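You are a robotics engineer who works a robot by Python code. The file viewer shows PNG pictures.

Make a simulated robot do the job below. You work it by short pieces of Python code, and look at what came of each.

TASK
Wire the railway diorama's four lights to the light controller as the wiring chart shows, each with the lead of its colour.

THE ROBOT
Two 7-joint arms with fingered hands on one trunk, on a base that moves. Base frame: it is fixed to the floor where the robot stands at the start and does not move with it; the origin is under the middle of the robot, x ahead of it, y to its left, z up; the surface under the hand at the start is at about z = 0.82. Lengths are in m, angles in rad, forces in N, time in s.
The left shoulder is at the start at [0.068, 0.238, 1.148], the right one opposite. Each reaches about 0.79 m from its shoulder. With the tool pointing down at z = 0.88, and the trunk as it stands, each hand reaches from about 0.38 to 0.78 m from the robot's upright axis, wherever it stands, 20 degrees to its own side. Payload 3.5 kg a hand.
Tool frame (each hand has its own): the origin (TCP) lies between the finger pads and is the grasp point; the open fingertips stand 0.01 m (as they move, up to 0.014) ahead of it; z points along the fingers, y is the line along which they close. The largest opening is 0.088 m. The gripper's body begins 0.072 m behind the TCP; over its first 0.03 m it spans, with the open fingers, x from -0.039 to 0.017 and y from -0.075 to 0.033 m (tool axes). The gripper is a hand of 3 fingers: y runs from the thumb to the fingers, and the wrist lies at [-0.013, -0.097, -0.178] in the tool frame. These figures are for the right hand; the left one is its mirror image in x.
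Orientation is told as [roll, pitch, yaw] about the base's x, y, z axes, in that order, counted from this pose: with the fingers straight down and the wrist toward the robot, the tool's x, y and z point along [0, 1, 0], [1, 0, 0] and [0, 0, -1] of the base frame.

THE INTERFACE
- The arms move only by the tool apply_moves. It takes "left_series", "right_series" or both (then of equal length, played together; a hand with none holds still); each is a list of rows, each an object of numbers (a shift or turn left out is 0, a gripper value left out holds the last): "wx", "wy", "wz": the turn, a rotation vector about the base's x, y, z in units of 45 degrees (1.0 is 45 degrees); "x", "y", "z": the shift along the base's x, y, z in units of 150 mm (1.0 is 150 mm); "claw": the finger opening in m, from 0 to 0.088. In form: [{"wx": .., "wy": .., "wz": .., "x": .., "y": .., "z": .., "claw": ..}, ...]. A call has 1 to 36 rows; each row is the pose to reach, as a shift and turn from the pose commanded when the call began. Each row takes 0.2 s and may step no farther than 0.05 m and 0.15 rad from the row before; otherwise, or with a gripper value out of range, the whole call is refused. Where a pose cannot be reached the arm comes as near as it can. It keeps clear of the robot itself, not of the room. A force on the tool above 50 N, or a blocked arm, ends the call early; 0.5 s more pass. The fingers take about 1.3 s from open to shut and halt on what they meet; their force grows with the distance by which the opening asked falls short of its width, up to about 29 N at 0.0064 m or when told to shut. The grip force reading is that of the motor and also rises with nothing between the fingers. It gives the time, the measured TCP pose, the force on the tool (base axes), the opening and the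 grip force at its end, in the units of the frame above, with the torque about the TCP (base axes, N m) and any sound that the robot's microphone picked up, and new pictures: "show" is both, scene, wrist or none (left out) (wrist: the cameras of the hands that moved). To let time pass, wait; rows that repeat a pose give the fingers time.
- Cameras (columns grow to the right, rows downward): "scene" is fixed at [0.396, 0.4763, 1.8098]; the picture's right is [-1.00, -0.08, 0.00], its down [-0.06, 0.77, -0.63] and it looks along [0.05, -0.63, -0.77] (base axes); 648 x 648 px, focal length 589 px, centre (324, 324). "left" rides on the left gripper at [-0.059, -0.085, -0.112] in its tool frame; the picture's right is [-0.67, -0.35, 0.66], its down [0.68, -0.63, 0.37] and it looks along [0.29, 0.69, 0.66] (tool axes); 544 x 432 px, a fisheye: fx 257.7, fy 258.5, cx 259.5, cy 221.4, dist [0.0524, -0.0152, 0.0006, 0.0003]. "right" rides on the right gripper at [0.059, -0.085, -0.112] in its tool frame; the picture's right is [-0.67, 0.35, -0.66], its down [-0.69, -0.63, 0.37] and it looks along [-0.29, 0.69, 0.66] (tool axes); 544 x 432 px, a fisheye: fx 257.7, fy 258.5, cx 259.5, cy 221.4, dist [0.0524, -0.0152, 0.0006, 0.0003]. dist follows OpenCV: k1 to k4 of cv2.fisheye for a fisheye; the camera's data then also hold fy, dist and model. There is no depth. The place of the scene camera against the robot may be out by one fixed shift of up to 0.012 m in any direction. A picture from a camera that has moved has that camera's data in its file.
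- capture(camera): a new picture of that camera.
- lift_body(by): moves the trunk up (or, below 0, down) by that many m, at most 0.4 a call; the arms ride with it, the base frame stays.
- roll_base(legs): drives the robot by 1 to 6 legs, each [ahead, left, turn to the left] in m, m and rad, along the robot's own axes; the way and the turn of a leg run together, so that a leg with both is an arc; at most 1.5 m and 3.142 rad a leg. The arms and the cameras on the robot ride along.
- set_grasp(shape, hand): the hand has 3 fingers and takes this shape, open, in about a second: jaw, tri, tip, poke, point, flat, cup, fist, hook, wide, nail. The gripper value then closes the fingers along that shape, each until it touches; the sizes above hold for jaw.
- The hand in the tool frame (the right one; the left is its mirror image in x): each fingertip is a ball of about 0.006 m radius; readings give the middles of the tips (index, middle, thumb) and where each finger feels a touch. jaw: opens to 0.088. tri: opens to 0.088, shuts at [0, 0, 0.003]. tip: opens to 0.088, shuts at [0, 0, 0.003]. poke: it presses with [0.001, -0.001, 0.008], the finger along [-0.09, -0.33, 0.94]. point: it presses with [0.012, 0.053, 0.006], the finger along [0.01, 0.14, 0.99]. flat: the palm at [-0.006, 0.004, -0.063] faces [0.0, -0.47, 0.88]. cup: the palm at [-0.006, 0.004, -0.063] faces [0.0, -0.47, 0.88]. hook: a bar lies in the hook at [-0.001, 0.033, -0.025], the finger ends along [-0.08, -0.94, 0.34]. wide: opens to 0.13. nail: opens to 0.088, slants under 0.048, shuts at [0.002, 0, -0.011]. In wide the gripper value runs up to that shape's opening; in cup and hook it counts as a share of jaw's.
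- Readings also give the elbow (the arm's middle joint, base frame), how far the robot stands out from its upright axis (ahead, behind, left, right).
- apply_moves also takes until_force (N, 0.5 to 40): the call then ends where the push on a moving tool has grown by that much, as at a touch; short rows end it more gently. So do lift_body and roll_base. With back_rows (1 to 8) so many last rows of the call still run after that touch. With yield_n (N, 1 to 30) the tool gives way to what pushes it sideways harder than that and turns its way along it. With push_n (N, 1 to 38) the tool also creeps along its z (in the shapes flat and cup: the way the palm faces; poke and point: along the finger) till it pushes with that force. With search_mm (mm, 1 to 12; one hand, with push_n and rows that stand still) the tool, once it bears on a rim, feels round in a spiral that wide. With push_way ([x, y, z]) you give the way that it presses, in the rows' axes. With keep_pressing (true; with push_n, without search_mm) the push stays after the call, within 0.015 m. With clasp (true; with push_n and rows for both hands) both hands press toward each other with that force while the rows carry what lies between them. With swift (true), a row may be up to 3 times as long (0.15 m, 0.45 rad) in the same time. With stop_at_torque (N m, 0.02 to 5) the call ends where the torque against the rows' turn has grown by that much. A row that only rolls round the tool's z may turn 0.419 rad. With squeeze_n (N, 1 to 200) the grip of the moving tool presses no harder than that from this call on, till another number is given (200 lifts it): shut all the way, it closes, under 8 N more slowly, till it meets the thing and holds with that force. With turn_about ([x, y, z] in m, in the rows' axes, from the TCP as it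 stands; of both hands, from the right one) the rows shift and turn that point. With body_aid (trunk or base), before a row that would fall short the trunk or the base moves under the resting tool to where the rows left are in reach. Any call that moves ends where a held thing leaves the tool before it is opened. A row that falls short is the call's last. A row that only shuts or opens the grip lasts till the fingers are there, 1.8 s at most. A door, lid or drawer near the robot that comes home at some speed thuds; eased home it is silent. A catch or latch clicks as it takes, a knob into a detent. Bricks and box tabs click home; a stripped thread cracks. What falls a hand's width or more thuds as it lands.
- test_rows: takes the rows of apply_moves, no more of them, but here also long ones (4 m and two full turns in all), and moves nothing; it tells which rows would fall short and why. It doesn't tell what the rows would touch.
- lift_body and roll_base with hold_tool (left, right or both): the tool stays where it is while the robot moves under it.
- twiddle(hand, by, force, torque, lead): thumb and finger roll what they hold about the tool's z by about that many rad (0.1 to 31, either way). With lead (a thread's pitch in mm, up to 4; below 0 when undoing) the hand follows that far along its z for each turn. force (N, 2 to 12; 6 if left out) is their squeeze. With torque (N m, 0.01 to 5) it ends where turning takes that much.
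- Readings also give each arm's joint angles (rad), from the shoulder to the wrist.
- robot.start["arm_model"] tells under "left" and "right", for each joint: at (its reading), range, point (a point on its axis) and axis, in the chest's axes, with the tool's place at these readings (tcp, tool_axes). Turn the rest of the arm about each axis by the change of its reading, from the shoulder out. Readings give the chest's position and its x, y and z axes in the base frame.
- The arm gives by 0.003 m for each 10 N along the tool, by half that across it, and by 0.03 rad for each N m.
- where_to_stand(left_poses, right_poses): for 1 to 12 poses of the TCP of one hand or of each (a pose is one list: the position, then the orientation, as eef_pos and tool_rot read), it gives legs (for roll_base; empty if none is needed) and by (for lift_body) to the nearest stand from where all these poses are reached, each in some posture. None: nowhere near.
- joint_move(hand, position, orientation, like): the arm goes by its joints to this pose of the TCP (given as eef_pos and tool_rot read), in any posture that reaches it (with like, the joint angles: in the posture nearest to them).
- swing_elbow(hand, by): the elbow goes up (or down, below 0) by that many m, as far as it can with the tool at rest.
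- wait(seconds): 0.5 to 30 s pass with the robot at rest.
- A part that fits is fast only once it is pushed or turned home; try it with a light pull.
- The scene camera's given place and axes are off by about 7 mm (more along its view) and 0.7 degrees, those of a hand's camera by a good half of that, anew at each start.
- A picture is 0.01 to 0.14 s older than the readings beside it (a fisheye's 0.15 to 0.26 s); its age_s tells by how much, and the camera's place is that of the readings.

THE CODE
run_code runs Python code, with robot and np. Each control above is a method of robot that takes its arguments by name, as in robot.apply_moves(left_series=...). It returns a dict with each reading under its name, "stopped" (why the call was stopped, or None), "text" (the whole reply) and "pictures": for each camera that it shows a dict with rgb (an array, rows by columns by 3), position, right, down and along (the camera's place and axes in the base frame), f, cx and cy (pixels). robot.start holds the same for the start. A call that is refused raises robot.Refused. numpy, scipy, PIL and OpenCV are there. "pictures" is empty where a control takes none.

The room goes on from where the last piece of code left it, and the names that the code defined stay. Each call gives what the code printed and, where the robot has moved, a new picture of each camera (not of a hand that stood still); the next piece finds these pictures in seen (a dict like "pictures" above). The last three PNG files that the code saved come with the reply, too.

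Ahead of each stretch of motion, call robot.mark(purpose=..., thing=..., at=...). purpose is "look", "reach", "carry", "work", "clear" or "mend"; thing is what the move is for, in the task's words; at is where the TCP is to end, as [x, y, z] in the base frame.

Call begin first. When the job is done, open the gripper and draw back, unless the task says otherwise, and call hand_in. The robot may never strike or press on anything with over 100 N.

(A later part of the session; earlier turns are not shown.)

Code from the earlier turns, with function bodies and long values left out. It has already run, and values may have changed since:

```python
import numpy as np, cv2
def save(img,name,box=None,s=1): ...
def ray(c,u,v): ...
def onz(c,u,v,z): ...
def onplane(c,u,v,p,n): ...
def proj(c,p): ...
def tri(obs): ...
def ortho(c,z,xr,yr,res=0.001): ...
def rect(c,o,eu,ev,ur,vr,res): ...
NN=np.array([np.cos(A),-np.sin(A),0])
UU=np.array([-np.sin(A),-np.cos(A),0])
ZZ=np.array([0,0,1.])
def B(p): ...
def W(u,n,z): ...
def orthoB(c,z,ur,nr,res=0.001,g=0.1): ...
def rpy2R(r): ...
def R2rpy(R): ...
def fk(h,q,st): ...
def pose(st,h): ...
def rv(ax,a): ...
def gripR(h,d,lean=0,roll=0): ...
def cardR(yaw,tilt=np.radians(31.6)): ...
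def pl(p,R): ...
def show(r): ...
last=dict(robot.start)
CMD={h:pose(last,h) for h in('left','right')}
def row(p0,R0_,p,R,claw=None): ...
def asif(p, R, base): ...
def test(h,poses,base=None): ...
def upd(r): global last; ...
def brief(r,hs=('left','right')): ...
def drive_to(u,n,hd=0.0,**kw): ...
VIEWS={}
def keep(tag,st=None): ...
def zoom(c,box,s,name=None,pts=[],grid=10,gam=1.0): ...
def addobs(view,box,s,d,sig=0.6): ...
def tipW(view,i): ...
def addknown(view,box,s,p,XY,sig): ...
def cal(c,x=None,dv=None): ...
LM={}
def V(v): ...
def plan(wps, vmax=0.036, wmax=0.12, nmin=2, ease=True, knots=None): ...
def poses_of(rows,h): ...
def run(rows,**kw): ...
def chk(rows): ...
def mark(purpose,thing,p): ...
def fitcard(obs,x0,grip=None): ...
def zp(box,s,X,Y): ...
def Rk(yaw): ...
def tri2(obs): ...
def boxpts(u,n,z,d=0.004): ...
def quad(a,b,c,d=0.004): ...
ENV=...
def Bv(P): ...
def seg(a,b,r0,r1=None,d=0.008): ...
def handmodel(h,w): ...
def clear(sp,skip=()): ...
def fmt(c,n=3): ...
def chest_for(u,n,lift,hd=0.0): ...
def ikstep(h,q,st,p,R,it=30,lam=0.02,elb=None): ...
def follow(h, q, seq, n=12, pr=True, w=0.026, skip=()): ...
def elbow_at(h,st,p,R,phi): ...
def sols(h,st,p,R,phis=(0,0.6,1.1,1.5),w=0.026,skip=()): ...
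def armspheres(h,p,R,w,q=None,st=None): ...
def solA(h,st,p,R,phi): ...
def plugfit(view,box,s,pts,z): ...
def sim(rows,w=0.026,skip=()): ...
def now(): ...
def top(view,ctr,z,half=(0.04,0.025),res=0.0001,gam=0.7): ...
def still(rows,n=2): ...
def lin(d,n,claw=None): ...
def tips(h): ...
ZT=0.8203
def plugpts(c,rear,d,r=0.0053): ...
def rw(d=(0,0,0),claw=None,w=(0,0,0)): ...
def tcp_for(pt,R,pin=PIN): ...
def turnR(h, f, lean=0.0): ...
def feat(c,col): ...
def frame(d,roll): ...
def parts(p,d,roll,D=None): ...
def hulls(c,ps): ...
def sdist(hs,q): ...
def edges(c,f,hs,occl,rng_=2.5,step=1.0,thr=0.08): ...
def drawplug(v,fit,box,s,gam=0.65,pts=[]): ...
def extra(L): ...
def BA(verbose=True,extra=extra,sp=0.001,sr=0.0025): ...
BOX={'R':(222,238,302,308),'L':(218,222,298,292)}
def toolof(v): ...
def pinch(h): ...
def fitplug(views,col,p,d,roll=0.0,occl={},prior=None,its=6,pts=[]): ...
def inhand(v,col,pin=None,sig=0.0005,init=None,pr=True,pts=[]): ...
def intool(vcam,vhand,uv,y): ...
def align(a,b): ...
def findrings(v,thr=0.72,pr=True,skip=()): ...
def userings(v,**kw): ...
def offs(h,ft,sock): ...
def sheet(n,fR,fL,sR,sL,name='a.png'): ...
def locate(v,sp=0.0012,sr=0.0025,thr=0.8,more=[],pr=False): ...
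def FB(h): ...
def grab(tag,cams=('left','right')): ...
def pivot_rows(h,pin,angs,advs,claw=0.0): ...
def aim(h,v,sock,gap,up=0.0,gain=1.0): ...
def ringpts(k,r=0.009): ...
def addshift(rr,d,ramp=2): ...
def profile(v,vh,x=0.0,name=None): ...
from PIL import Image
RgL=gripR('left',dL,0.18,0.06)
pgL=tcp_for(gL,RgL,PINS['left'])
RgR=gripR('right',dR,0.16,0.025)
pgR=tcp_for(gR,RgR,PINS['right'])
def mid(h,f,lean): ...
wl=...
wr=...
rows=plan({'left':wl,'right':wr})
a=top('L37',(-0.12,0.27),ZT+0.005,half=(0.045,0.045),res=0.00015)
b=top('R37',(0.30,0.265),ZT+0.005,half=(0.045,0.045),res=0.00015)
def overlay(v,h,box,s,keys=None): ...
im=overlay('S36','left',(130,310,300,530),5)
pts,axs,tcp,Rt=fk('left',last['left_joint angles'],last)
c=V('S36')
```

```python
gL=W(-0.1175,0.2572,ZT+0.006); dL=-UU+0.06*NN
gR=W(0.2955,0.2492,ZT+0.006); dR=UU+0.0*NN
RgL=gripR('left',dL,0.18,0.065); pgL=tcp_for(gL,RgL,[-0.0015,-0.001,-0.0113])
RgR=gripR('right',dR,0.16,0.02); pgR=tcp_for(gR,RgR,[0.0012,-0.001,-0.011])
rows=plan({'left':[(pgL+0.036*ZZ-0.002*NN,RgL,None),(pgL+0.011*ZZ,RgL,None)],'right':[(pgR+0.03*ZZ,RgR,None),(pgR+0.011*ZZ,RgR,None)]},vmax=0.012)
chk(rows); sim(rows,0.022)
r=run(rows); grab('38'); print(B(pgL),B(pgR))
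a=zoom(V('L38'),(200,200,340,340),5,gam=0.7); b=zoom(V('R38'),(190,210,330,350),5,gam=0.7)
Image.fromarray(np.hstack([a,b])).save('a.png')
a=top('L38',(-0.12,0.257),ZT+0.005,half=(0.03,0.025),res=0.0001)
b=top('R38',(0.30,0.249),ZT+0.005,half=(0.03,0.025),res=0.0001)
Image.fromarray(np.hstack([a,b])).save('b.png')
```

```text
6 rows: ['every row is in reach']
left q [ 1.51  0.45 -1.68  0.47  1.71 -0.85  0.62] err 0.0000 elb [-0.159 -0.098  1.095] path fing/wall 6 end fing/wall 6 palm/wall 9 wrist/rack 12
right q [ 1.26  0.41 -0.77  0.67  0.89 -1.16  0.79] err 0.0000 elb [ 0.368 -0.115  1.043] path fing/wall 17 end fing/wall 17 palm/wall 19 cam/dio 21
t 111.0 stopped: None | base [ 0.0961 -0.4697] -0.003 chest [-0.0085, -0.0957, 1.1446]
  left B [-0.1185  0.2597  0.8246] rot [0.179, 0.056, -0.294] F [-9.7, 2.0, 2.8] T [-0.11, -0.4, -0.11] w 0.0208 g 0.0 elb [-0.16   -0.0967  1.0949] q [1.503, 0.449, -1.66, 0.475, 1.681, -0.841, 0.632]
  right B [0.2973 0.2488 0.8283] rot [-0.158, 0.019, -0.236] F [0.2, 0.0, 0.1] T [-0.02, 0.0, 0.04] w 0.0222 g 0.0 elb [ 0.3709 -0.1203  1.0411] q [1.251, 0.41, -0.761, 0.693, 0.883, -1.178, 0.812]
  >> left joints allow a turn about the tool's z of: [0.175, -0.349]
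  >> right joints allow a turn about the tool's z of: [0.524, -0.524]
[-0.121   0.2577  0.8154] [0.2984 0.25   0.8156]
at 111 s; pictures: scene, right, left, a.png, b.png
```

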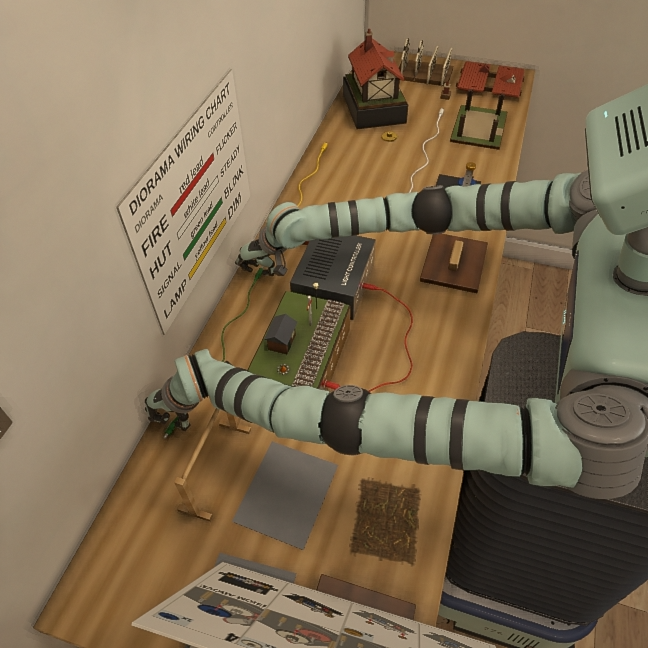

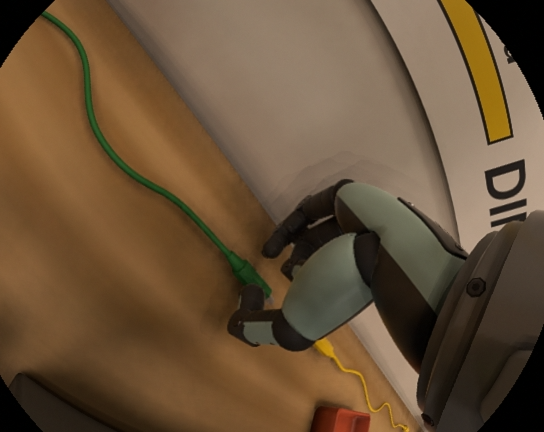

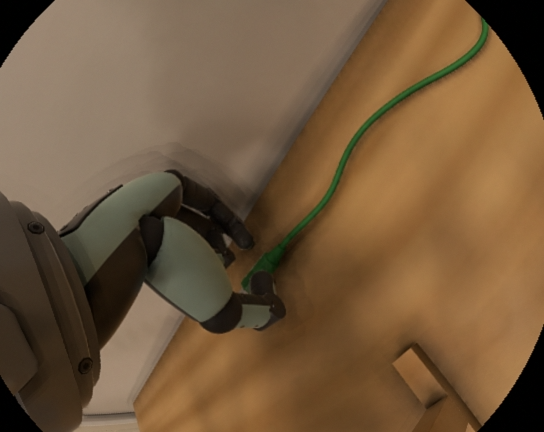

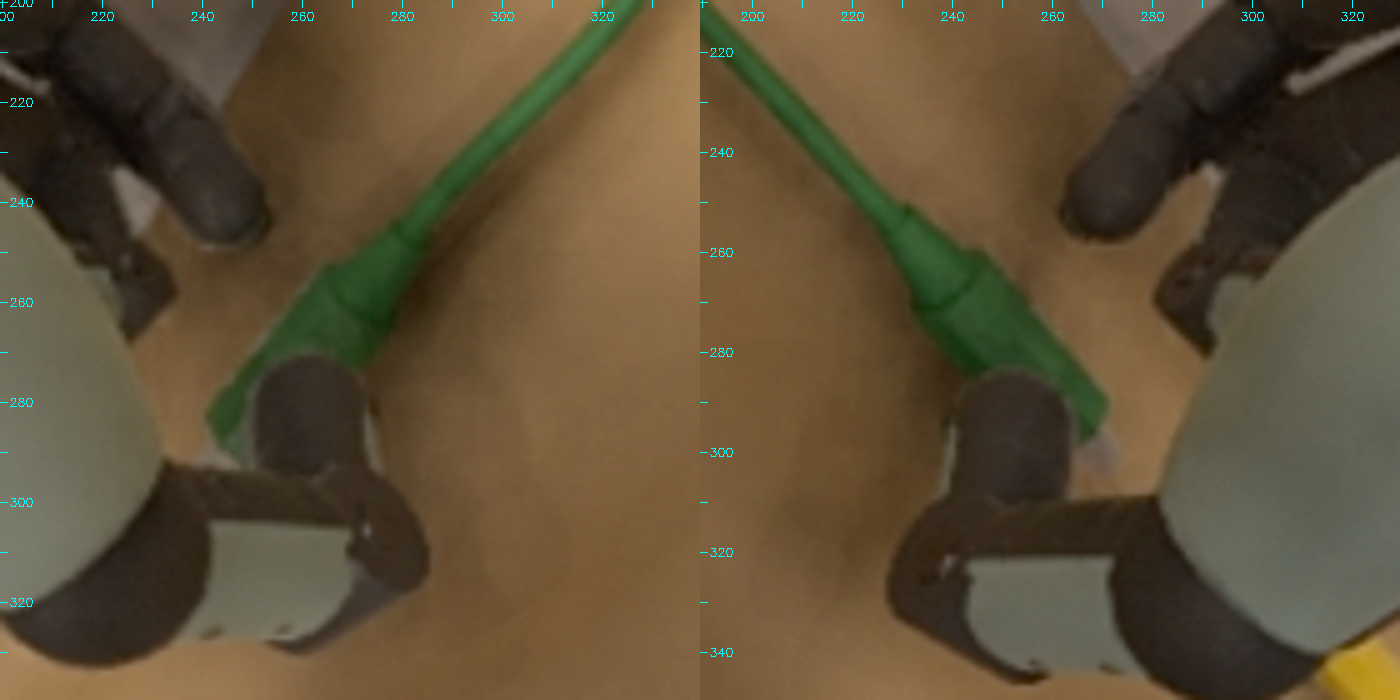

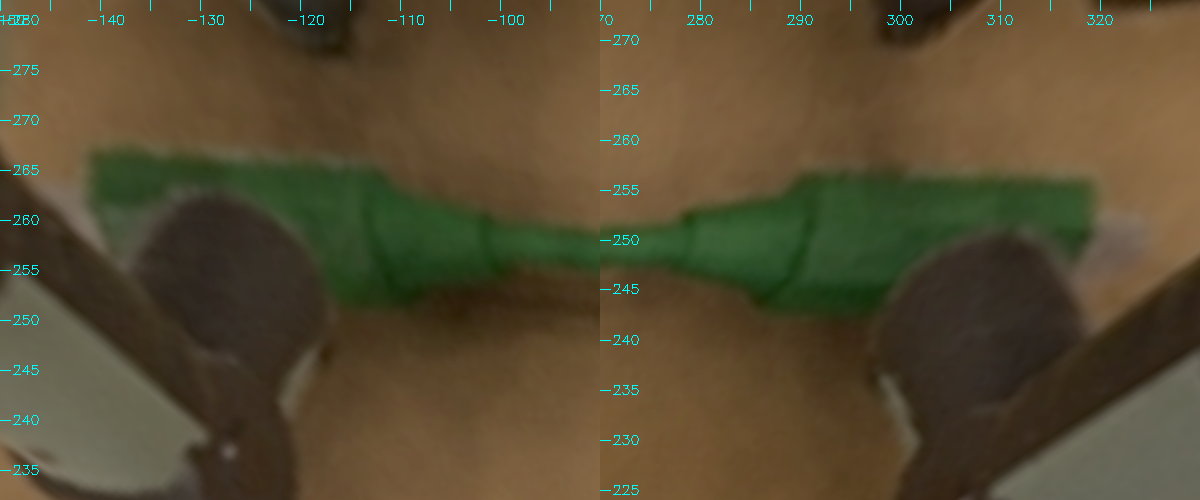

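```python
keep('39'); tips('left'); print(last['text'])
print(FB('left'))
zoom(V('S39'),(135,380,205,450),12,'a.png',gam=0.7)
```

```text
left tips [[-0.0027, 0.0146, -0.0114], [0.0079, -0.0035, -0.04], [-0.0001, -0.0164, -0.0119]] touch [[-0.0009, 0.0475, -0.0332], None, None]
clock: 111.0
left_eef_pos: [0.7364, -0.0491, 0.8246]
left_tool_rot: [0.179, 0.056, -0.294]
left_ft_force: [-9.7, 2.0, 2.8]
left_torque: [-0.11, -0.4, -0.11]
left_width: 0.0208
left_finger_force: 0.0
left_shape: nail
left_fingertips: [[-0.0027, 0.0146, -0.0114], [0.0079, -0.0035, -0.04], [-0.0001, -0.0164, -0.0119]]
left_touch: [[-0.0009, 0.0475, -0.0332], -, -]
left_joint angles: [1.503, 0.449, -1.66, 0.475, 1.681, -0.841, 0.632]
left_elbow: [0.3991, 0.0732, 1.0949]
right_eef_pos: [0.6302, -0.4512, 0.8283]
right_tool_rot: [-0.158, 0.019, -0.236]
right_ft_force: [0.2, 0.0, 0.1]
right_torque: [-0.02, 0.0, 0.04]
right_width: 0.0222
right_finger_force: 0.0
right_shape: nail
right_fingertips: [[0.001, 0.0169, -0.0093], [-0.0067, -0.0026, -0.0397], [0.0009, -0.0177, -0.0121]]
right_joint angles: [1.251, 0.41, -0.761, 0.693, 0.883, -1.178, 0.812]
right_elbow: [0.254, -0.438, 1.0411]
left joints allow a turn about the tool's z of: [0.175, -0.349]
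right joints allow a turn about the tool's z of: [0.524, -0.524]
trunk travel left (down, up): [-0.222, 0.233]
robot x, y, heading: [-0.0228, -0.0902, -0.235]
stands out: [0.781, 0.257, 0.327, 0.347]
chest position: [-0.0085, -0.0957, 1.1446]
chest axes: [[0.9627, -0.2287, -0.1448], [0.2311, 0.9729, 0.0001], [0.1409, -0.0336, 0.9895]]
[ 0.3 -9.9  2.8]
at 111 s; pictures: a.png
```

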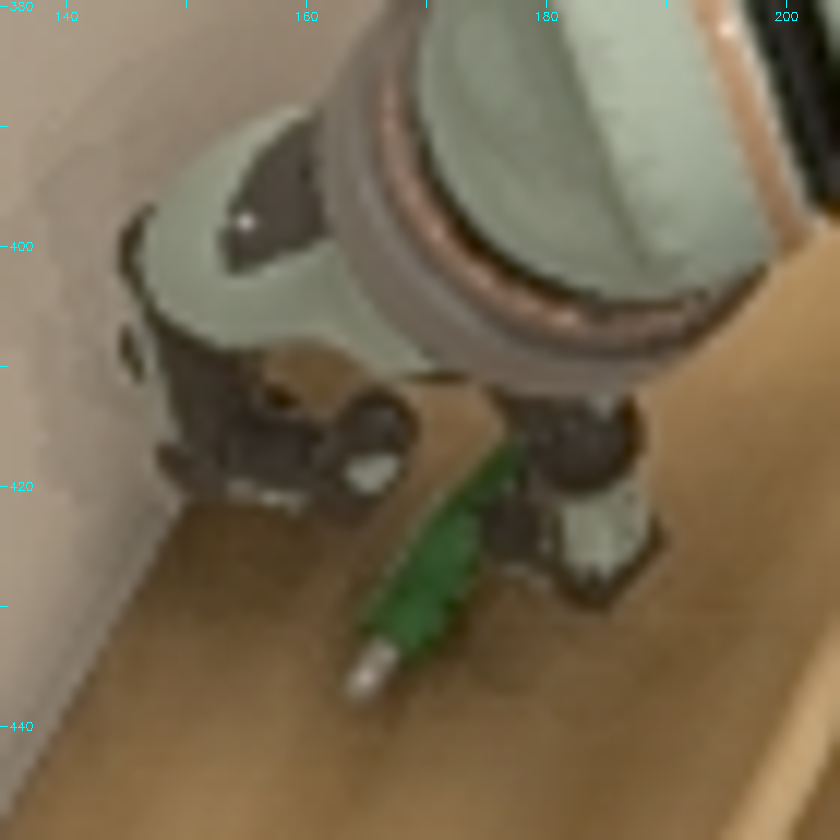

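```python
mark('reach','green lead',pgL-0.002*NN)
r=run({'left_series':lin(-0.0045*NN,2,claw=0.022)}); tips('left'); print(FB('left'))
grab('40',('left',))
a=top('L40',(-0.12,0.257),ZT+0.005,half=(0.03,0.025),res=0.0001)
Image.fromarray(a).save('b.png')
p,R=CMD['left']; print([np.round(B(p+R@np.array(t)),4) for t in last['left_fingertips']])
p,R=CMD['right']; print([np.round(B(p+R@np.array(t)),4) for t in last['right_fingertips']])
```

```text
t 111.7 stopped: None | base [ 0.096  -0.4695] -0.003 chest [-0.0062, -0.0967, 1.144]
  left B [-0.1191  0.2571  0.8244] rot [0.177, 0.061, -0.291] F [-3.7, 0.4, 0.1] T [-0.02, -0.07, -0.06] w 0.0241 g 0.1 elb [-0.1705 -0.0961  1.1012] q [1.513, 0.494, -1.688, 0.572, 1.648, -0.843, 0.71]
  >> left joints allow a turn about the tool's z of: [0.175, -0.524]
   left tips [[-0.0009, 0.0204, -0.0097], [0.0079, -0.0035, -0.04], [-0.0001, -0.0164, -0.0119]] touch [[-0.0013, 0.05, -0.034], None, None]
[ 0.5 -3.7  0.1]
[array([-0.1153,  0.2778,  0.8325]), array([-0.1199,  0.2561,  0.8653]), array([-0.1178,  0.2413,  0.8371])]
[array([0.2932, 0.2689, 0.8353]), array([0.296 , 0.2501, 0.8669]), array([0.2928, 0.2344, 0.8388])]
at 112 s; pictures: scene, left, b.png
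```

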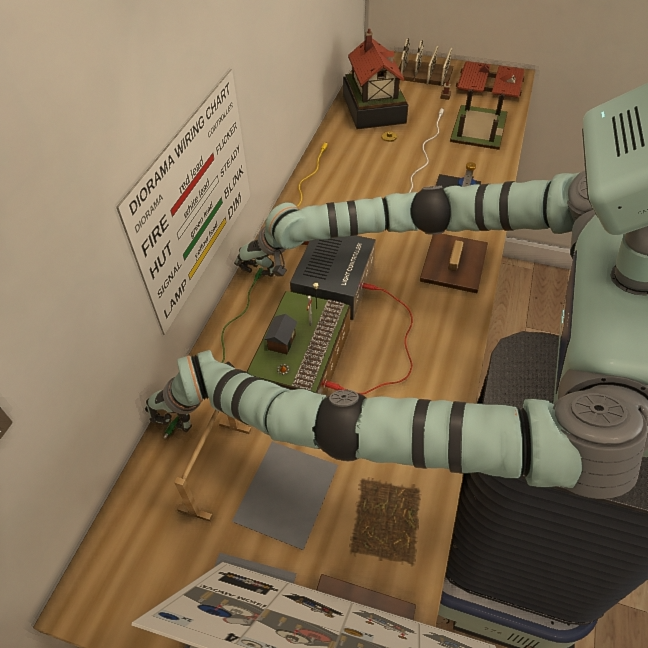

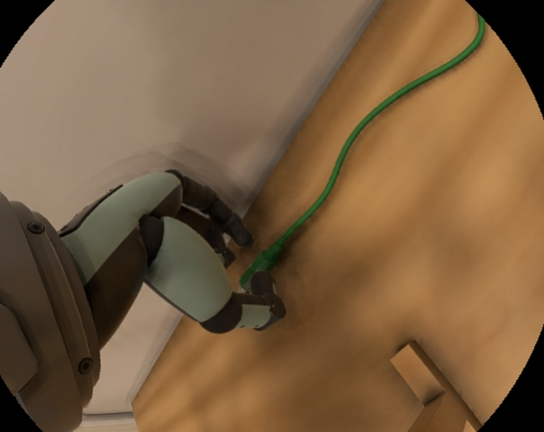

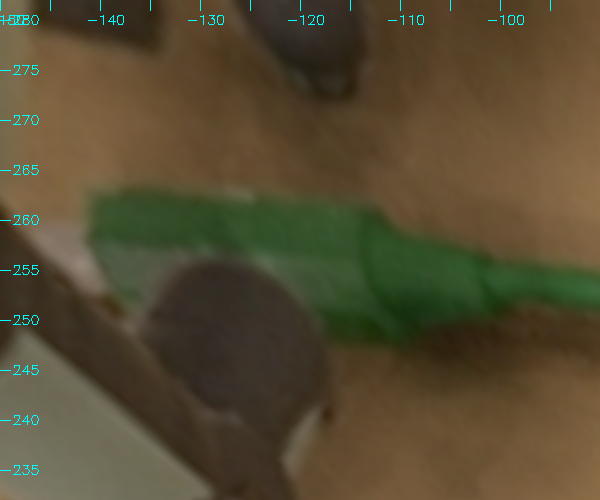

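```python
r=run({'left_series':lin(-0.003*NN-0.002*ZZ+0.0005*UU,2,claw=0.0195),'right_series':lin(-0.005*ZZ+0.001*UU-0.0015*NN,2)}); tips('left'); print(FB('left'))
if abs(FB('left')[1])<2:
    r=run({'left_series':lin(-0.008*ZZ,6),'right_series':lin(-0.008*ZZ,6)},until_force=2.5); tips('left'); tips('right')
grab('41')
a=top('L41',(-0.12,0.257),ZT+0.005,half=(0.03,0.025),res=0.0001)
b=top('R41',(0.30,0.249),ZT+0.005,half=(0.03,0.025),res=0.0001)
Image.fromarray(np.hstack([a,b])).save('b.png')
for h in ('left','right'):
    p,R=CMD[h]; print([np.round(B(p+R@np.array(t)),4) for t in last[h+'_fingertips']])
```

```text
t 113.1 stopped: None | base [ 0.0961 -0.4697] -0.003 chest [-0.0065, -0.0969, 1.1442]
  left B [-0.1194  0.2498  0.8246] rot [0.178, 0.065, -0.289] F [0.0, 0.5, 0.1] T [0.03, 0.04, 0.0] w 0.0194 g 0.0 elb [-0.1803 -0.0993  1.1135] q [1.541, 0.532, -1.766, 0.663, 1.658, -0.827, 0.782]
  right B [0.2983 0.2483 0.8224] rot [-0.158, 0.019, -0.234] F [0.7, 0.2, -0.4] T [-0.01, 0.04, -0.02] w 0.0222 g 0.0 elb [ 0.3764 -0.1213  1.0389] q [1.232, 0.422, -0.761, 0.73, 0.876, -1.187, 0.831]
  >> left joints allow a turn about the tool's z of: [0.349, -0.524]
  >> right joints allow a turn about the tool's z of: [0.524, -0.524]
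   left tips [[-0.0024, 0.0164, -0.0099], [0.0079, -0.0035, -0.04], [-0.0024, -0.016, -0.0119]] touch None
[-0.5 -0.1  0.1]
t 114.9 stopped: stopped in row 6 (right hand): the force on the tool changed by as much as was asked; the commanded pose now lies on the row's line, as far along as the tool got | base [ 0.096  -0.4696] -0.003 chest [-0.0064, -0.0969, 1.1441]
  left B [-0.1182  0.249   0.8176] rot [0.178, 0.065, -0.289] F [-0.4, -0.6, 0.7] T [-0.01, -0.02, -0.02] w 0.0198 g 0.0 elb [-0.1762 -0.1024  1.1083] q [1.527, 0.52, -1.763, 0.646, 1.653, -0.819, 0.775]
  right B [0.2969 0.2478 0.8162] rot [-0.158, 0.021, -0.236] F [0.5, 0.0, -0.4] T [-0.02, -0.02, 0.01] w 0.0233 g 0.1 elb [ 0.3745 -0.1176  1.0378] q [1.23, 0.414, -0.764, 0.71, 0.867, -1.168, 0.824]
  >> left joints allow a turn about the tool's z of: [0.175, -0.524]
  >> right joints allow a turn about the tool's z of: [0.524, -0.524]
  >> stopped in row 6 (right hand): the force on the tool changed by as much as was asked; the commanded pose now lies on the row's line, as far along as the tool got
   left tips [[-0.0024, 0.0164, -0.0099], [0.0079, -0.0035, -0.04], [-0.0024, -0.016, -0.0119]] touch [[-0.0038, 0.0122, -0.0043], None, None]
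   right tips [[0.0023, 0.0166, -0.0112], [-0.0067, -0.0026, -0.0397], [0.0009, -0.0177, -0.0121]] touch None
[array([-0.1131,  0.2657,  0.8258]), array([-0.119 ,  0.2482,  0.8585]), array([-0.1146,  0.2335,  0.8299])]
[array([0.2929, 0.2646, 0.8265]), array([0.2972, 0.246 , 0.8565]), array([0.294 , 0.2304, 0.8284])]
at 115 s; pictures: scene, right, left, b.png
```

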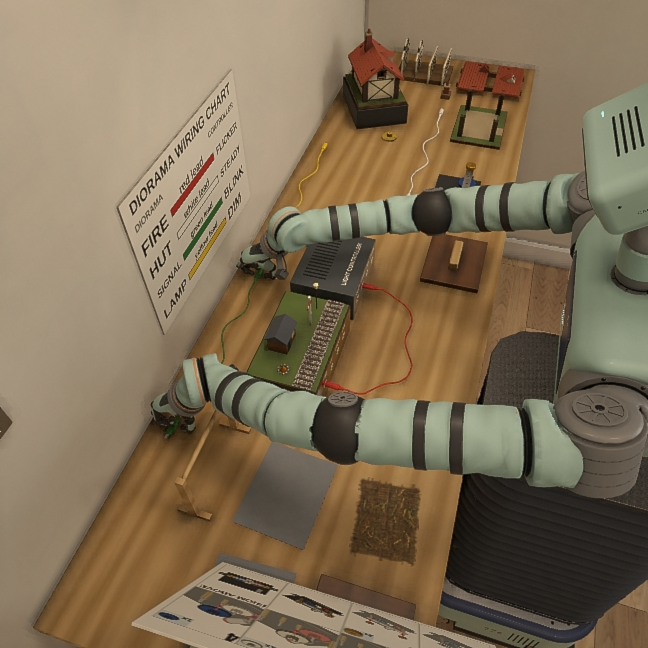

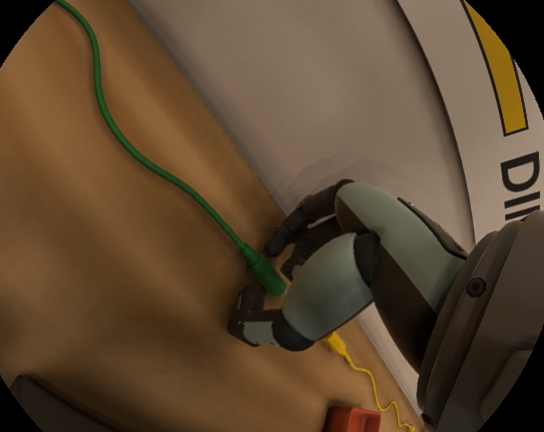

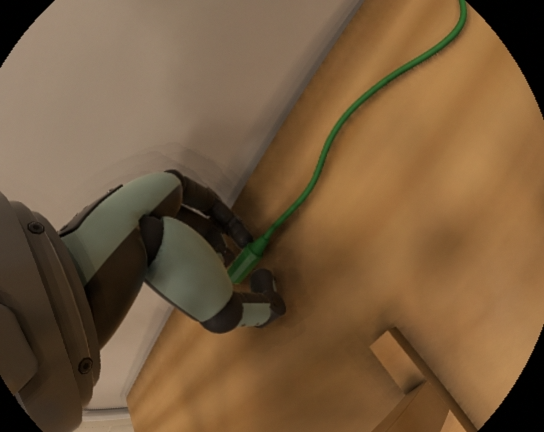

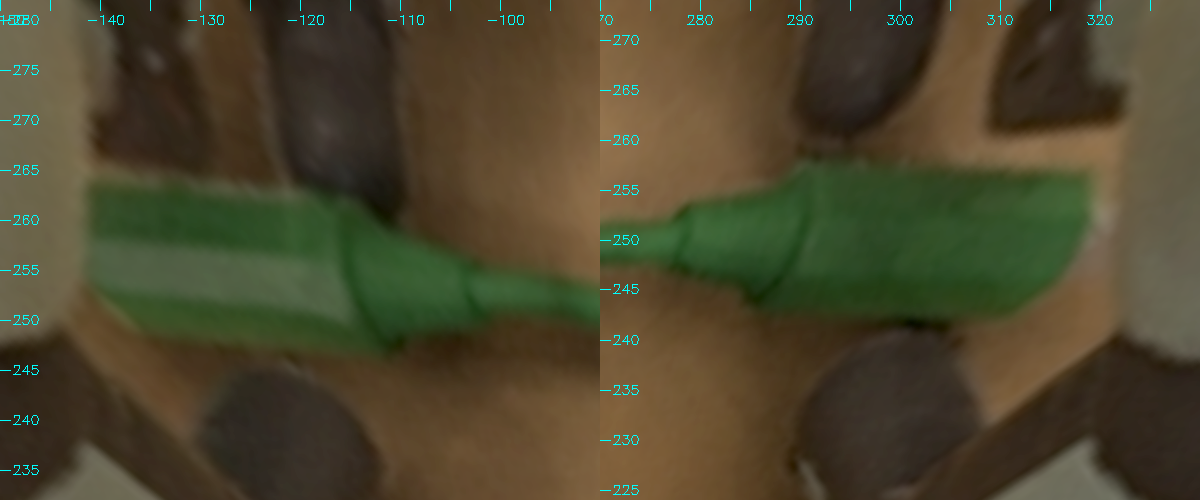

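```python
r=run({'left_series':lin(-0.0035*UU+0.002*NN,2)+[rw(-0.0035*UU+0.002*NN)]*2,'right_series':[rw()]*4},push_n=3); tips('left'); tips('right')
r=run({'left_series':[rw(claw=0.0)],'right_series':[rw(claw=0.0)]},push_n=3,squeeze_n=5); tips('left'); tips('right')
grab('42')
a=zoom(V('L42'),(200,200,340,340),5,gam=0.7); b=zoom(V('R42'),(190,210,330,350),5,gam=0.7)
Image.fromarray(np.hstack([a,b])).save('a.png')
```

```text
t 116.0 stopped: None | base [ 0.096  -0.4696] -0.003 chest [-0.0074, -0.0937, 1.1447]
  left B [-0.1224  0.2512  0.8171] rot [0.178, 0.064, -0.289] F [0.2, 0.5, 4.2] T [-0.02, -0.03, 0.0] w 0.0194 g 0.1 elb [-0.1725 -0.0989  1.1002] q [1.515, 0.503, -1.744, 0.595, 1.67, -0.815, 0.726]
  right B [0.2984 0.2475 0.8171] rot [-0.159, 0.018, -0.236] F [1.5, 0.2, 2.3] T [0.03, -0.03, 0.0] w 0.0223 g 0.1 elb [ 0.3745 -0.1176  1.0378] q [1.229, 0.412, -0.764, 0.703, 0.866, -1.159, 0.819]
  >> left joints allow a turn about the tool's z of: [0.175, -0.524]
  >> right joints allow a turn about the tool's z of: [0.524, -0.524]
   left tips [[-0.0025, 0.0149, -0.0116], [0.0079, -0.0035, -0.04], [-0.0024, -0.016, -0.0119]] touch [[-0.0048, 0.0128, -0.0046], None, None]
   right tips [[0.0023, 0.0166, -0.0112], [-0.0067, -0.0026, -0.0397], [0.0009, -0.0177, -0.0121]] touch [[0.0046, 0.0146, -0.0052], None, None]
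t 117.5 stopped: None | base [ 0.096  -0.4696] -0.003 chest [-0.0071, -0.0962, 1.1455]
  left B [-0.1225  0.251   0.817 ] rot [0.178, 0.064, -0.289] F [0.0, -0.6, 2.8] T [0.0, -0.03, 0.03] w 0.0089 g 5.2 elb [-0.1741 -0.0982  1.1024] q [1.517, 0.508, -1.747, 0.606, 1.667, -0.815, 0.735]
  right B [0.2983 0.2471 0.8157] rot [-0.158, 0.019, -0.237] F [0.2, 1.3, 1.0] T [0.0, 0.01, 0.01] w 0.0091 g 4.7 elb [ 0.3736 -0.1201  1.0364] q [1.229, 0.412, -0.764, 0.705, 0.866, -1.161, 0.819]
  >> left joints allow a turn about the tool's z of: [0.175, -0.524]
  >> right joints allow a turn about the tool's z of: [0.524, -0.524]
   left tips [[-0.003, 0.0081, -0.0107], [0.0065, -0.0025, -0.0452], [-0.0022, -0.0126, -0.0115]] touch [[-0.0037, 0.0082, -0.0078], None, [-0.0025, -0.0069, -0.0116]]
   right tips [[0.0036, 0.0068, -0.0113], [-0.0068, -0.002, -0.0442], [0.0014, -0.0127, -0.0119]] touch [[0.0038, 0.0066, -0.0104], None, [0.0027, -0.0085, -0.011]]
at 117 s; pictures: scene, right, left, a.png
```

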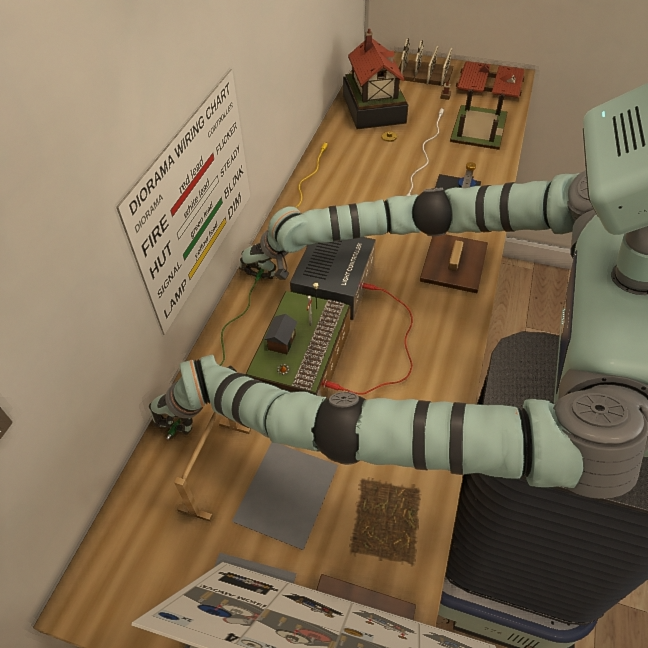

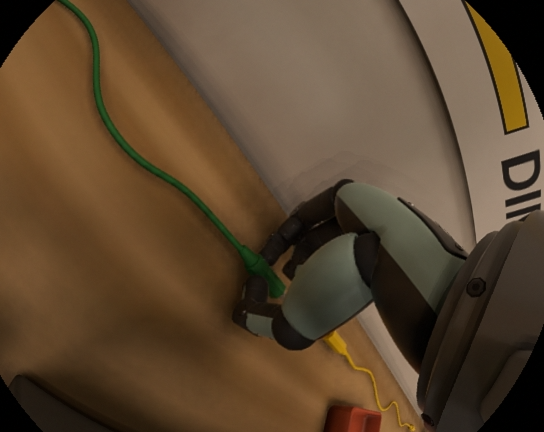

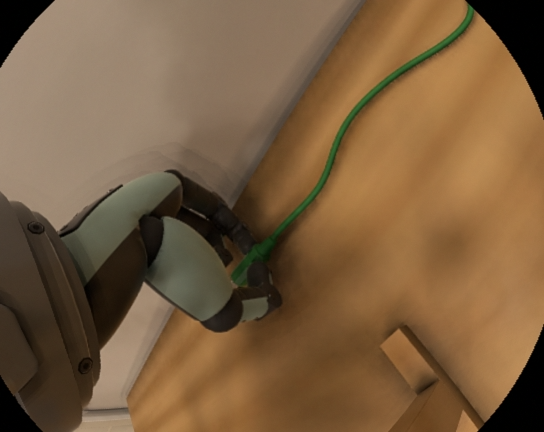

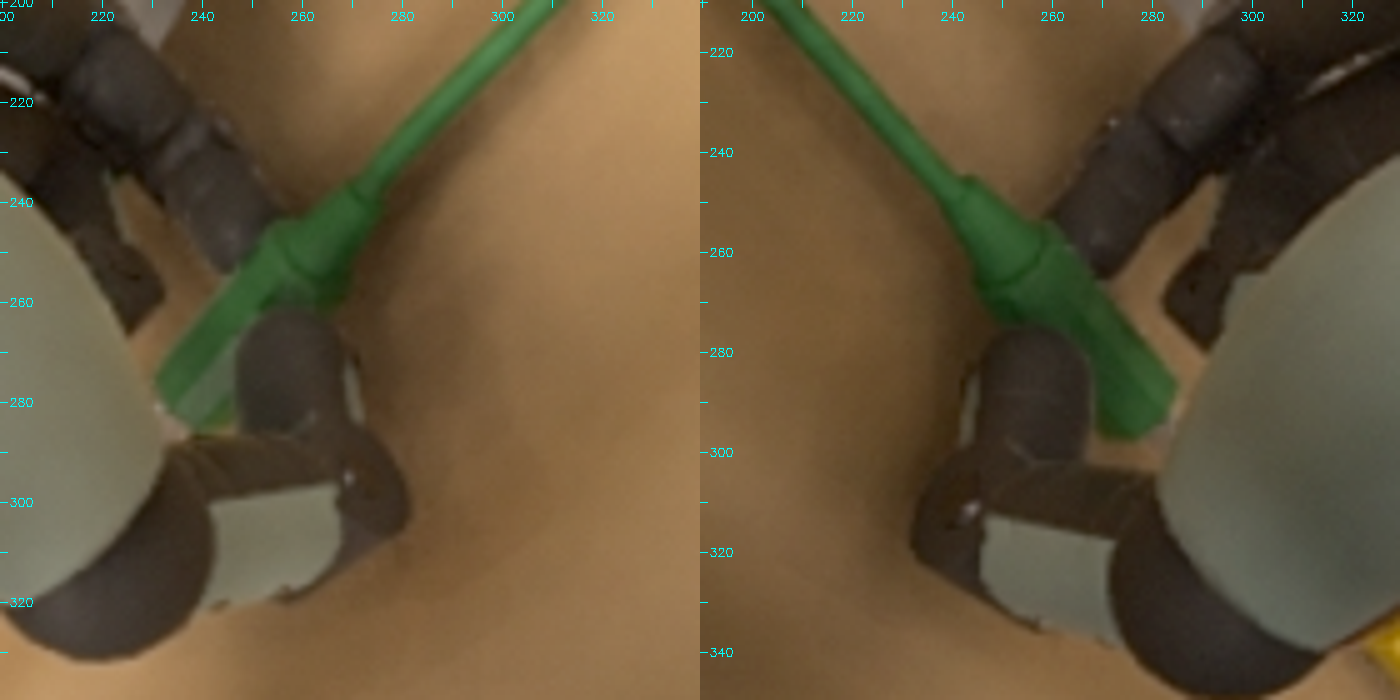

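```python
def leanrows(h,d,n,dl,pin,claw=0.0):
    # straight shift with a backward lean about the pinch
    p,R=CMD[h]; c=p+R@np.array(pin); out=[]
    for i in range(1,n+1):
        f=i/n; R2=R@rv([0,1,0],(-1 if h=='right' else 1)*dl*f)
        out.append(row(p,R,c+d*f-R2@np.array(pin),R2,claw))
    return out
PLg=[-0.003,-0.001,-0.010]; PRg=[0.003,-0.0015,-0.0105]
mark('carry','green lead',LM['c4']-0.03*NN)
r=run({'left_series':leanrows('left',0.032*ZZ,4,0.05,PLg),'right_series':leanrows('right',0.032*ZZ,4,0.05,PRg)},squeeze_n=14); tips('left'); tips('right')
grab('43')
fL=inhand('L43','green',PLg); fR=inhand('R43','green',PRg)
Image.fromarray(np.hstack([drawplug('R43',fR,BOX['R'],8),drawplug('L43',fL,BOX['L'],8)])).save('a.png')
```

```text
t 118.7 stopped: None | base [ 0.096  -0.4696] -0.003 chest [-0.0062, -0.0962, 1.1455]
  left B [-0.1221  0.2498  0.8471] rot [0.224, 0.06, -0.287] F [-1.2, -0.4, 0.9] T [-0.02, -0.01, 0.0] w 0.0062 g 6.2 elb [-0.1879 -0.0962  1.1287] q [1.587, 0.569, -1.773, 0.735, 1.621, -0.888, 0.846]
  right B [0.2991 0.2473 0.8479] rot [-0.211, 0.023, -0.238] F [-0.1, 0.3, 0.3] T [0.03, 0.0, 0.03] w 0.0054 g 6.1 elb [ 0.3737 -0.1182  1.042 ] q [1.253, 0.436, -0.75, 0.787, 0.876, -1.299, 0.866]
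  >> left joints allow a turn about the tool's z of: [0.349, -0.524]
  >> right joints allow a turn about the tool's z of: [0.524, -0.698]
   left tips [[-0.0025, 0.0077, -0.01], [0.0073, -0.0019, -0.0489], [-0.0035, -0.0108, -0.011]] touch [[-0.0034, 0.0048, -0.0097], None, [-0.0029, -0.0067, -0.0109]]
   right tips [[0.0031, 0.0071, -0.0099], [-0.0072, -0.0019, -0.0486], [0.0022, -0.0118, -0.0105]] touch [[0.0028, 0.0041, -0.0099], None, [0.0019, -0.0074, -0.0103]]
L43 rear [-10.5  -0.6 -11.8] dir [0.983 0.014 0.184] tip [23.1 -0.2 -5.6] roll 0.70 rms 0.50 n 99 | B dir [-0.997  0.071  0.038] B tip [-0.1434  0.2515  0.8577]
R43 rear [ 10.4  -1.1 -11.7] dir [-0.993  0.002  0.121] tip [-23.6  -1.1  -7.5] roll 0.34 rms 0.53 n 115 | B dir [ 0.996 -0.002  0.089] B tip [0.3205 0.2464 0.8602]
at 119 s; pictures: scene, right, left, a.png
```

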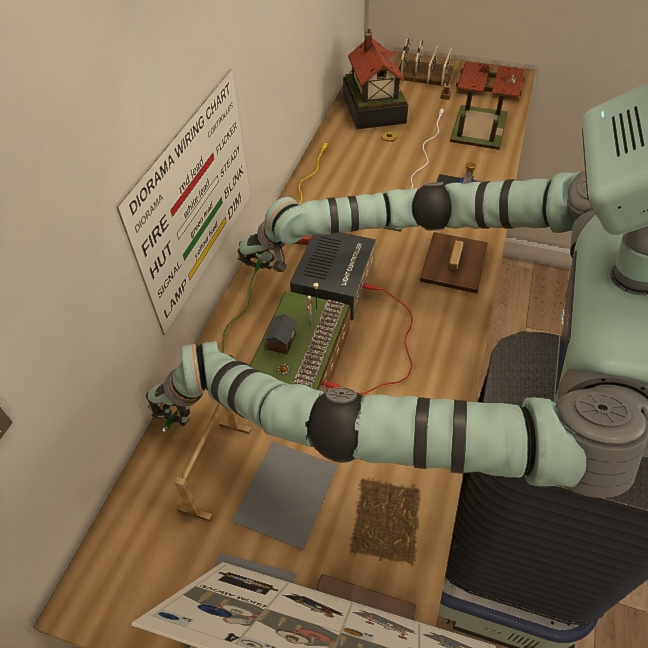

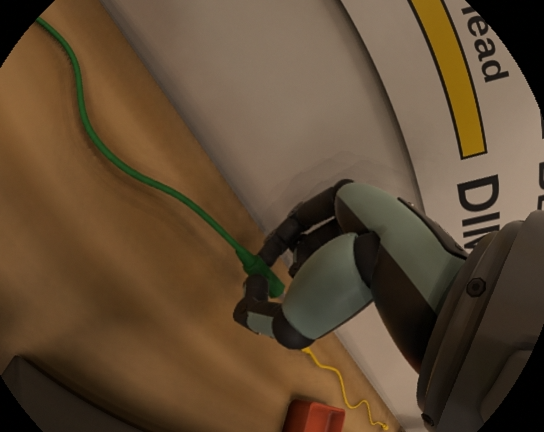

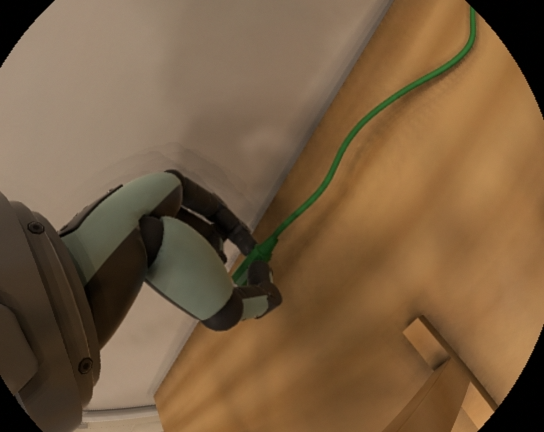

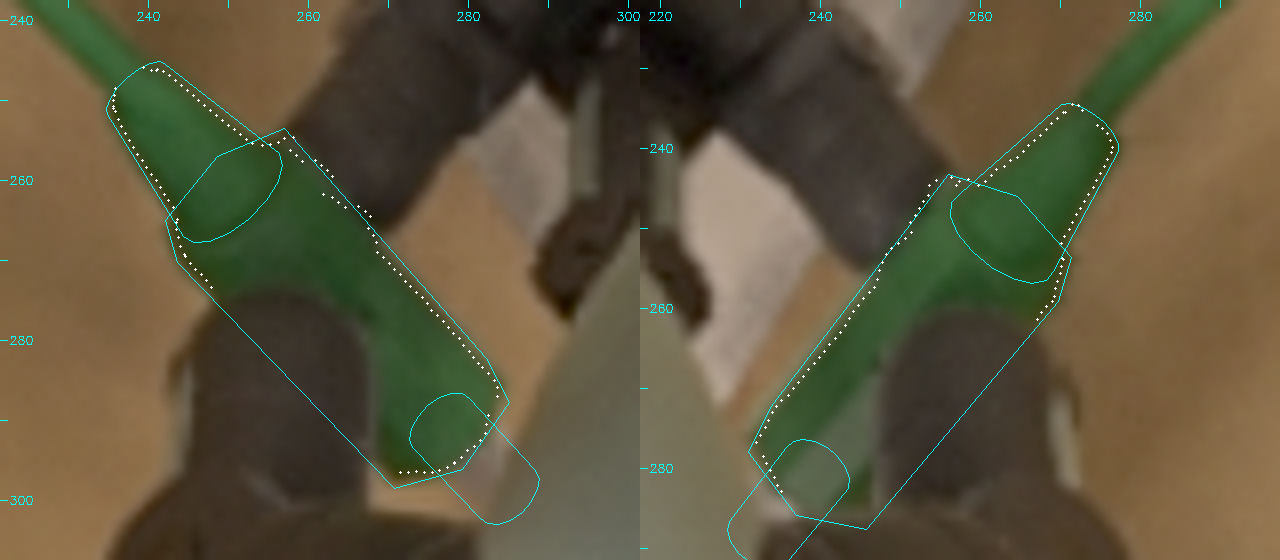

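```python
keep('44')
a=zoom(V('S36'),(138,385,198,430),14,gam=0.6)
b=zoom(V('L37'),(160,160,300,340),3.5,gam=0.6)
c_=zoom(V('S44'),(138,385,198,440),14,gam=0.6)
H=max(a.shape[0],b.shape[0]); pad=lambda x:np.pad(x,((0,H-x.shape[0]),(0,0),(0,0)))
Image.fromarray(np.hstack([pad(a),pad(b)])).save('a.png')
# the other hand as each camera saw it in front of the sockets
a=zoom(V('L20'),(330,0,544,150),4,gam=0.55); b=zoom(V('R20'),(0,0,214,150),4,gam=0.55)
Image.fromarray(np.hstack([VIEWS['L20']['rgb'],VIEWS['R20']['rgb']])).save('b.png')
Image.fromarray(np.hstack([VIEWS['L35']['rgb'],VIEWS['R35']['rgb']])).save('c.png')
```

```text
at 119 s; pictures: a.png, b.png, c.png
```

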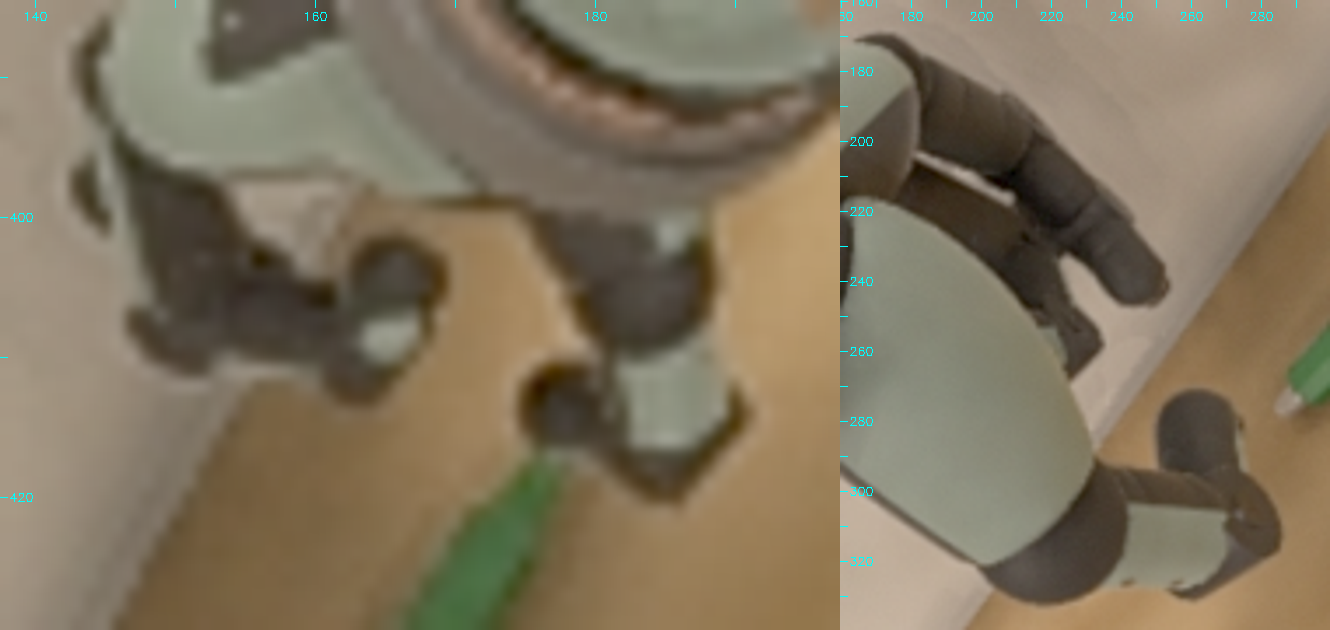

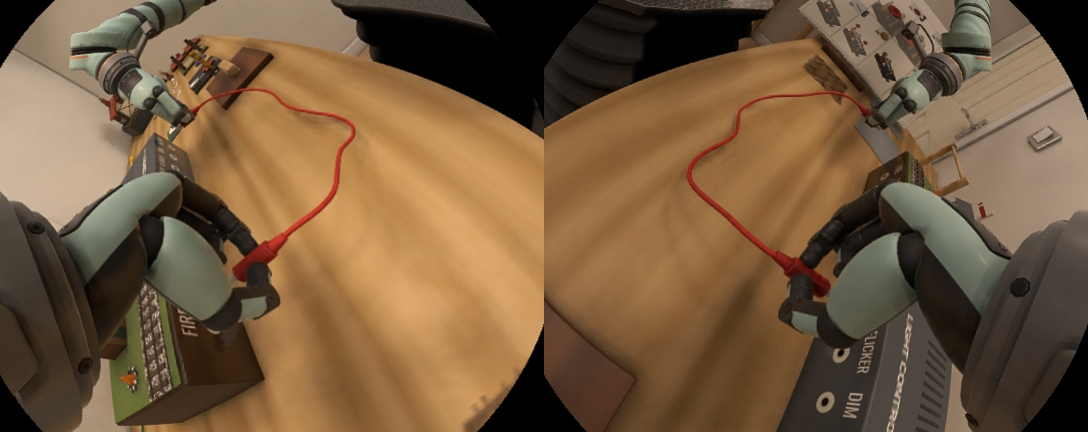

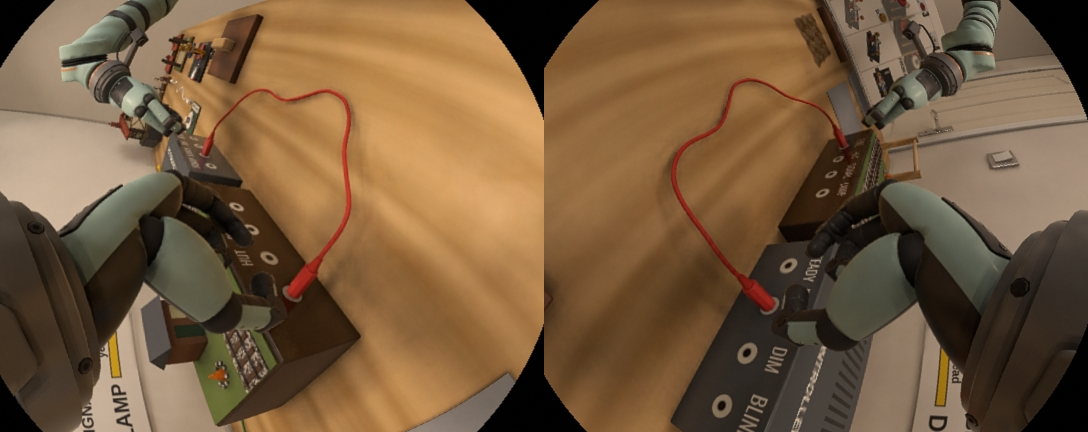

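```python
c=VIEWS['L37']; tp,R=c['tcp'],c['R']
bs=(138,385,198,430); bl=(160,160,300,340)
for nm,(X,Y),(x,y) in (('thumb tip',(562,405),(1196-840,428)),('thumb IP',(688,440),(1222-840,540)),('thumb MCP',(650,290),(1050-840,520))):
    p,e=tri2([('S36',bs,14,X,Y),('L37',bl,3.5,x,y)]); print(nm,np.round(R.T@(p-tp),4),e)
# on the plane x=0 of the tool, from the hand camera alone
def ontool(v,u,w,x0=0.0):
    cc=V(v); tp,R=toolof(v); o,d=ray(cc,u,w); o2=R.T@(o-tp); d2=R.T@d; t=(x0-o2[0])/d2[0]; return np.round(o2+t*d2,4),round(t,3)
for nm,(x,y) in (('thumb tip',(1196-840,428)),('IP',(1222-840,540)),('IP right',(1268-840,520)),('IP low',(1190-840,590)),('idx tip',(1135-840,272)),('idx DIP',(1085-840,210)),('idx PIP',(1010-840,140))):
    print(nm,ontool('L37',*zp(bl,3.5,x,y),-0.001))
print(c['tips'])
```

```text
thumb tip [-0.0025 -0.0177 -0.01  ] [0.0006 0.0006]
thumb IP [-0.0007 -0.0373 -0.013 ] [0.0009 0.0009]
thumb MCP [ 0.0007 -0.038  -0.0428] [0.0012 0.0012]
thumb tip (array([-0.001 , -0.0154, -0.0078]), np.float64(0.141))
IP (array([-0.001 , -0.0369, -0.014 ]), np.float64(0.126))
IP right (array([-0.001 , -0.0316,  0.    ]), np.float64(0.139))
IP low (array([-0.001 , -0.0457, -0.0254]), np.float64(0.114))
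idx tip (array([-0.001 ,  0.0218, -0.0046]), np.float64(0.166))
idx DIP (array([-0.001 ,  0.0355, -0.0121]), np.float64(0.171))
idx PIP (array([-0.001 ,  0.0479, -0.0271]), np.float64(0.172))
[[-0.0012  0.0168 -0.0103]
 [ 0.0079 -0.0035 -0.04  ]
 [-0.0009 -0.018  -0.0114]]
at 119 s; pictures: none, as the robot has not moved
```

```python
_hm=handmodel
def handmodel(h,w):
    o=_hm(h,w); a=w/2
    f=[seg((0.003,0.006+a,-0.010),(0.004,0.021+a,-0.017),0.006,0.0065,.003),seg((0.004,0.021+a,-0.017),(0.004,0.034+a*0.8,-0.033),0.0065,0.007,.003),seg((0.004,0.034+a*0.8,-0.033),(0.006,0.024,-0.06),0.007,0.010),
       seg((-0.008,-0.002,-0.046),(-0.009,0.008,-0.032),0.006,0.0065,.003),seg((-0.009,0.008,-0.032),(-0.012,0.028,-0.035),0.0065,0.007,.003),seg((-0.012,0.028,-0.035),(-0.014,0.024,-0.06),0.007,0.010),
       seg((0.002,-0.007-a,-0.011),(0.001,-0.026-a,-0.013),0.006,0.0085,.003),seg((0.001,-0.026-a,-0.013),(0,-0.03-a*0.7,-0.043),0.0085,0.010,.003),seg((0,-0.03-a*0.7,-0.043),(0,-0.025,-0.07),0.011,0.018)]
    f=np.vstack(f)
    if h=='left': f[:,0]*=-1
    o['fing']=f; return o
def pp(h,u,n,z,f,lean,pin,roll=0.0):
    a=f*np.pi/2; d=(UU if h=='right' else -UU)*np.cos(a)+NN*np.sin(a); R=gripR(h,d,lean,roll)
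    return (tcp_for(W(u,n,z),R,pin),R,None)
uL=B(LM['d3'])[0]; uR=B(LM['c4'])[0]
wl=[pp('left',-0.108,0.243,0.98,0.0,0.3,PLg),pp('left',-0.065,0.165,1.12,0.03,0.33,PLg),pp('left',0.0,0.02,1.125,0.25,0.33,PLg),pp('left',0.085,-0.085,1.05,0.72,0.33,PLg),pp('left',uL,-0.085,0.93,1,0.3,PLg),pp('left',uL,-0.06,0.885,1,0.25,PLg)]
wr=[pp('right',0.30,0.24,0.98,0.0,0.3,PRg),pp('right',0.335,0.165,1.12,0.03,0.33,PRg),pp('right',0.368,0.02,1.125,0.25,0.33,PRg),pp('right',0.38,-0.085,1.05,0.72,0.33,PRg),pp('right',uR,-0.085,0.93,1,0.3,PRg),pp('right',uR,-0.06,0.885,1,0.25,PRg)]
rows=plan({'left':wl,'right':wr}); chk(rows); sim(rows,0.006)
```

```text
27 rows: ['every row is in reach']
left q [ 1.66  0.79 -1.71  2.03  1.18 -0.62  0.39] err 0.0000 elb [-0.242 -0.11   1.172] path fing/wall 8 end fing/dio 51 palm/dio 61 flange/dio 81
right q [ 0.36  0.39  0.34  2.02  2.2  -2.6  -0.22] err 0.0000 elb [ 0.454 -0.315  0.878] path upper/table 10 end upper/table 10 fore/table 12 fore/press 29
at 119 s; pictures: scene
```

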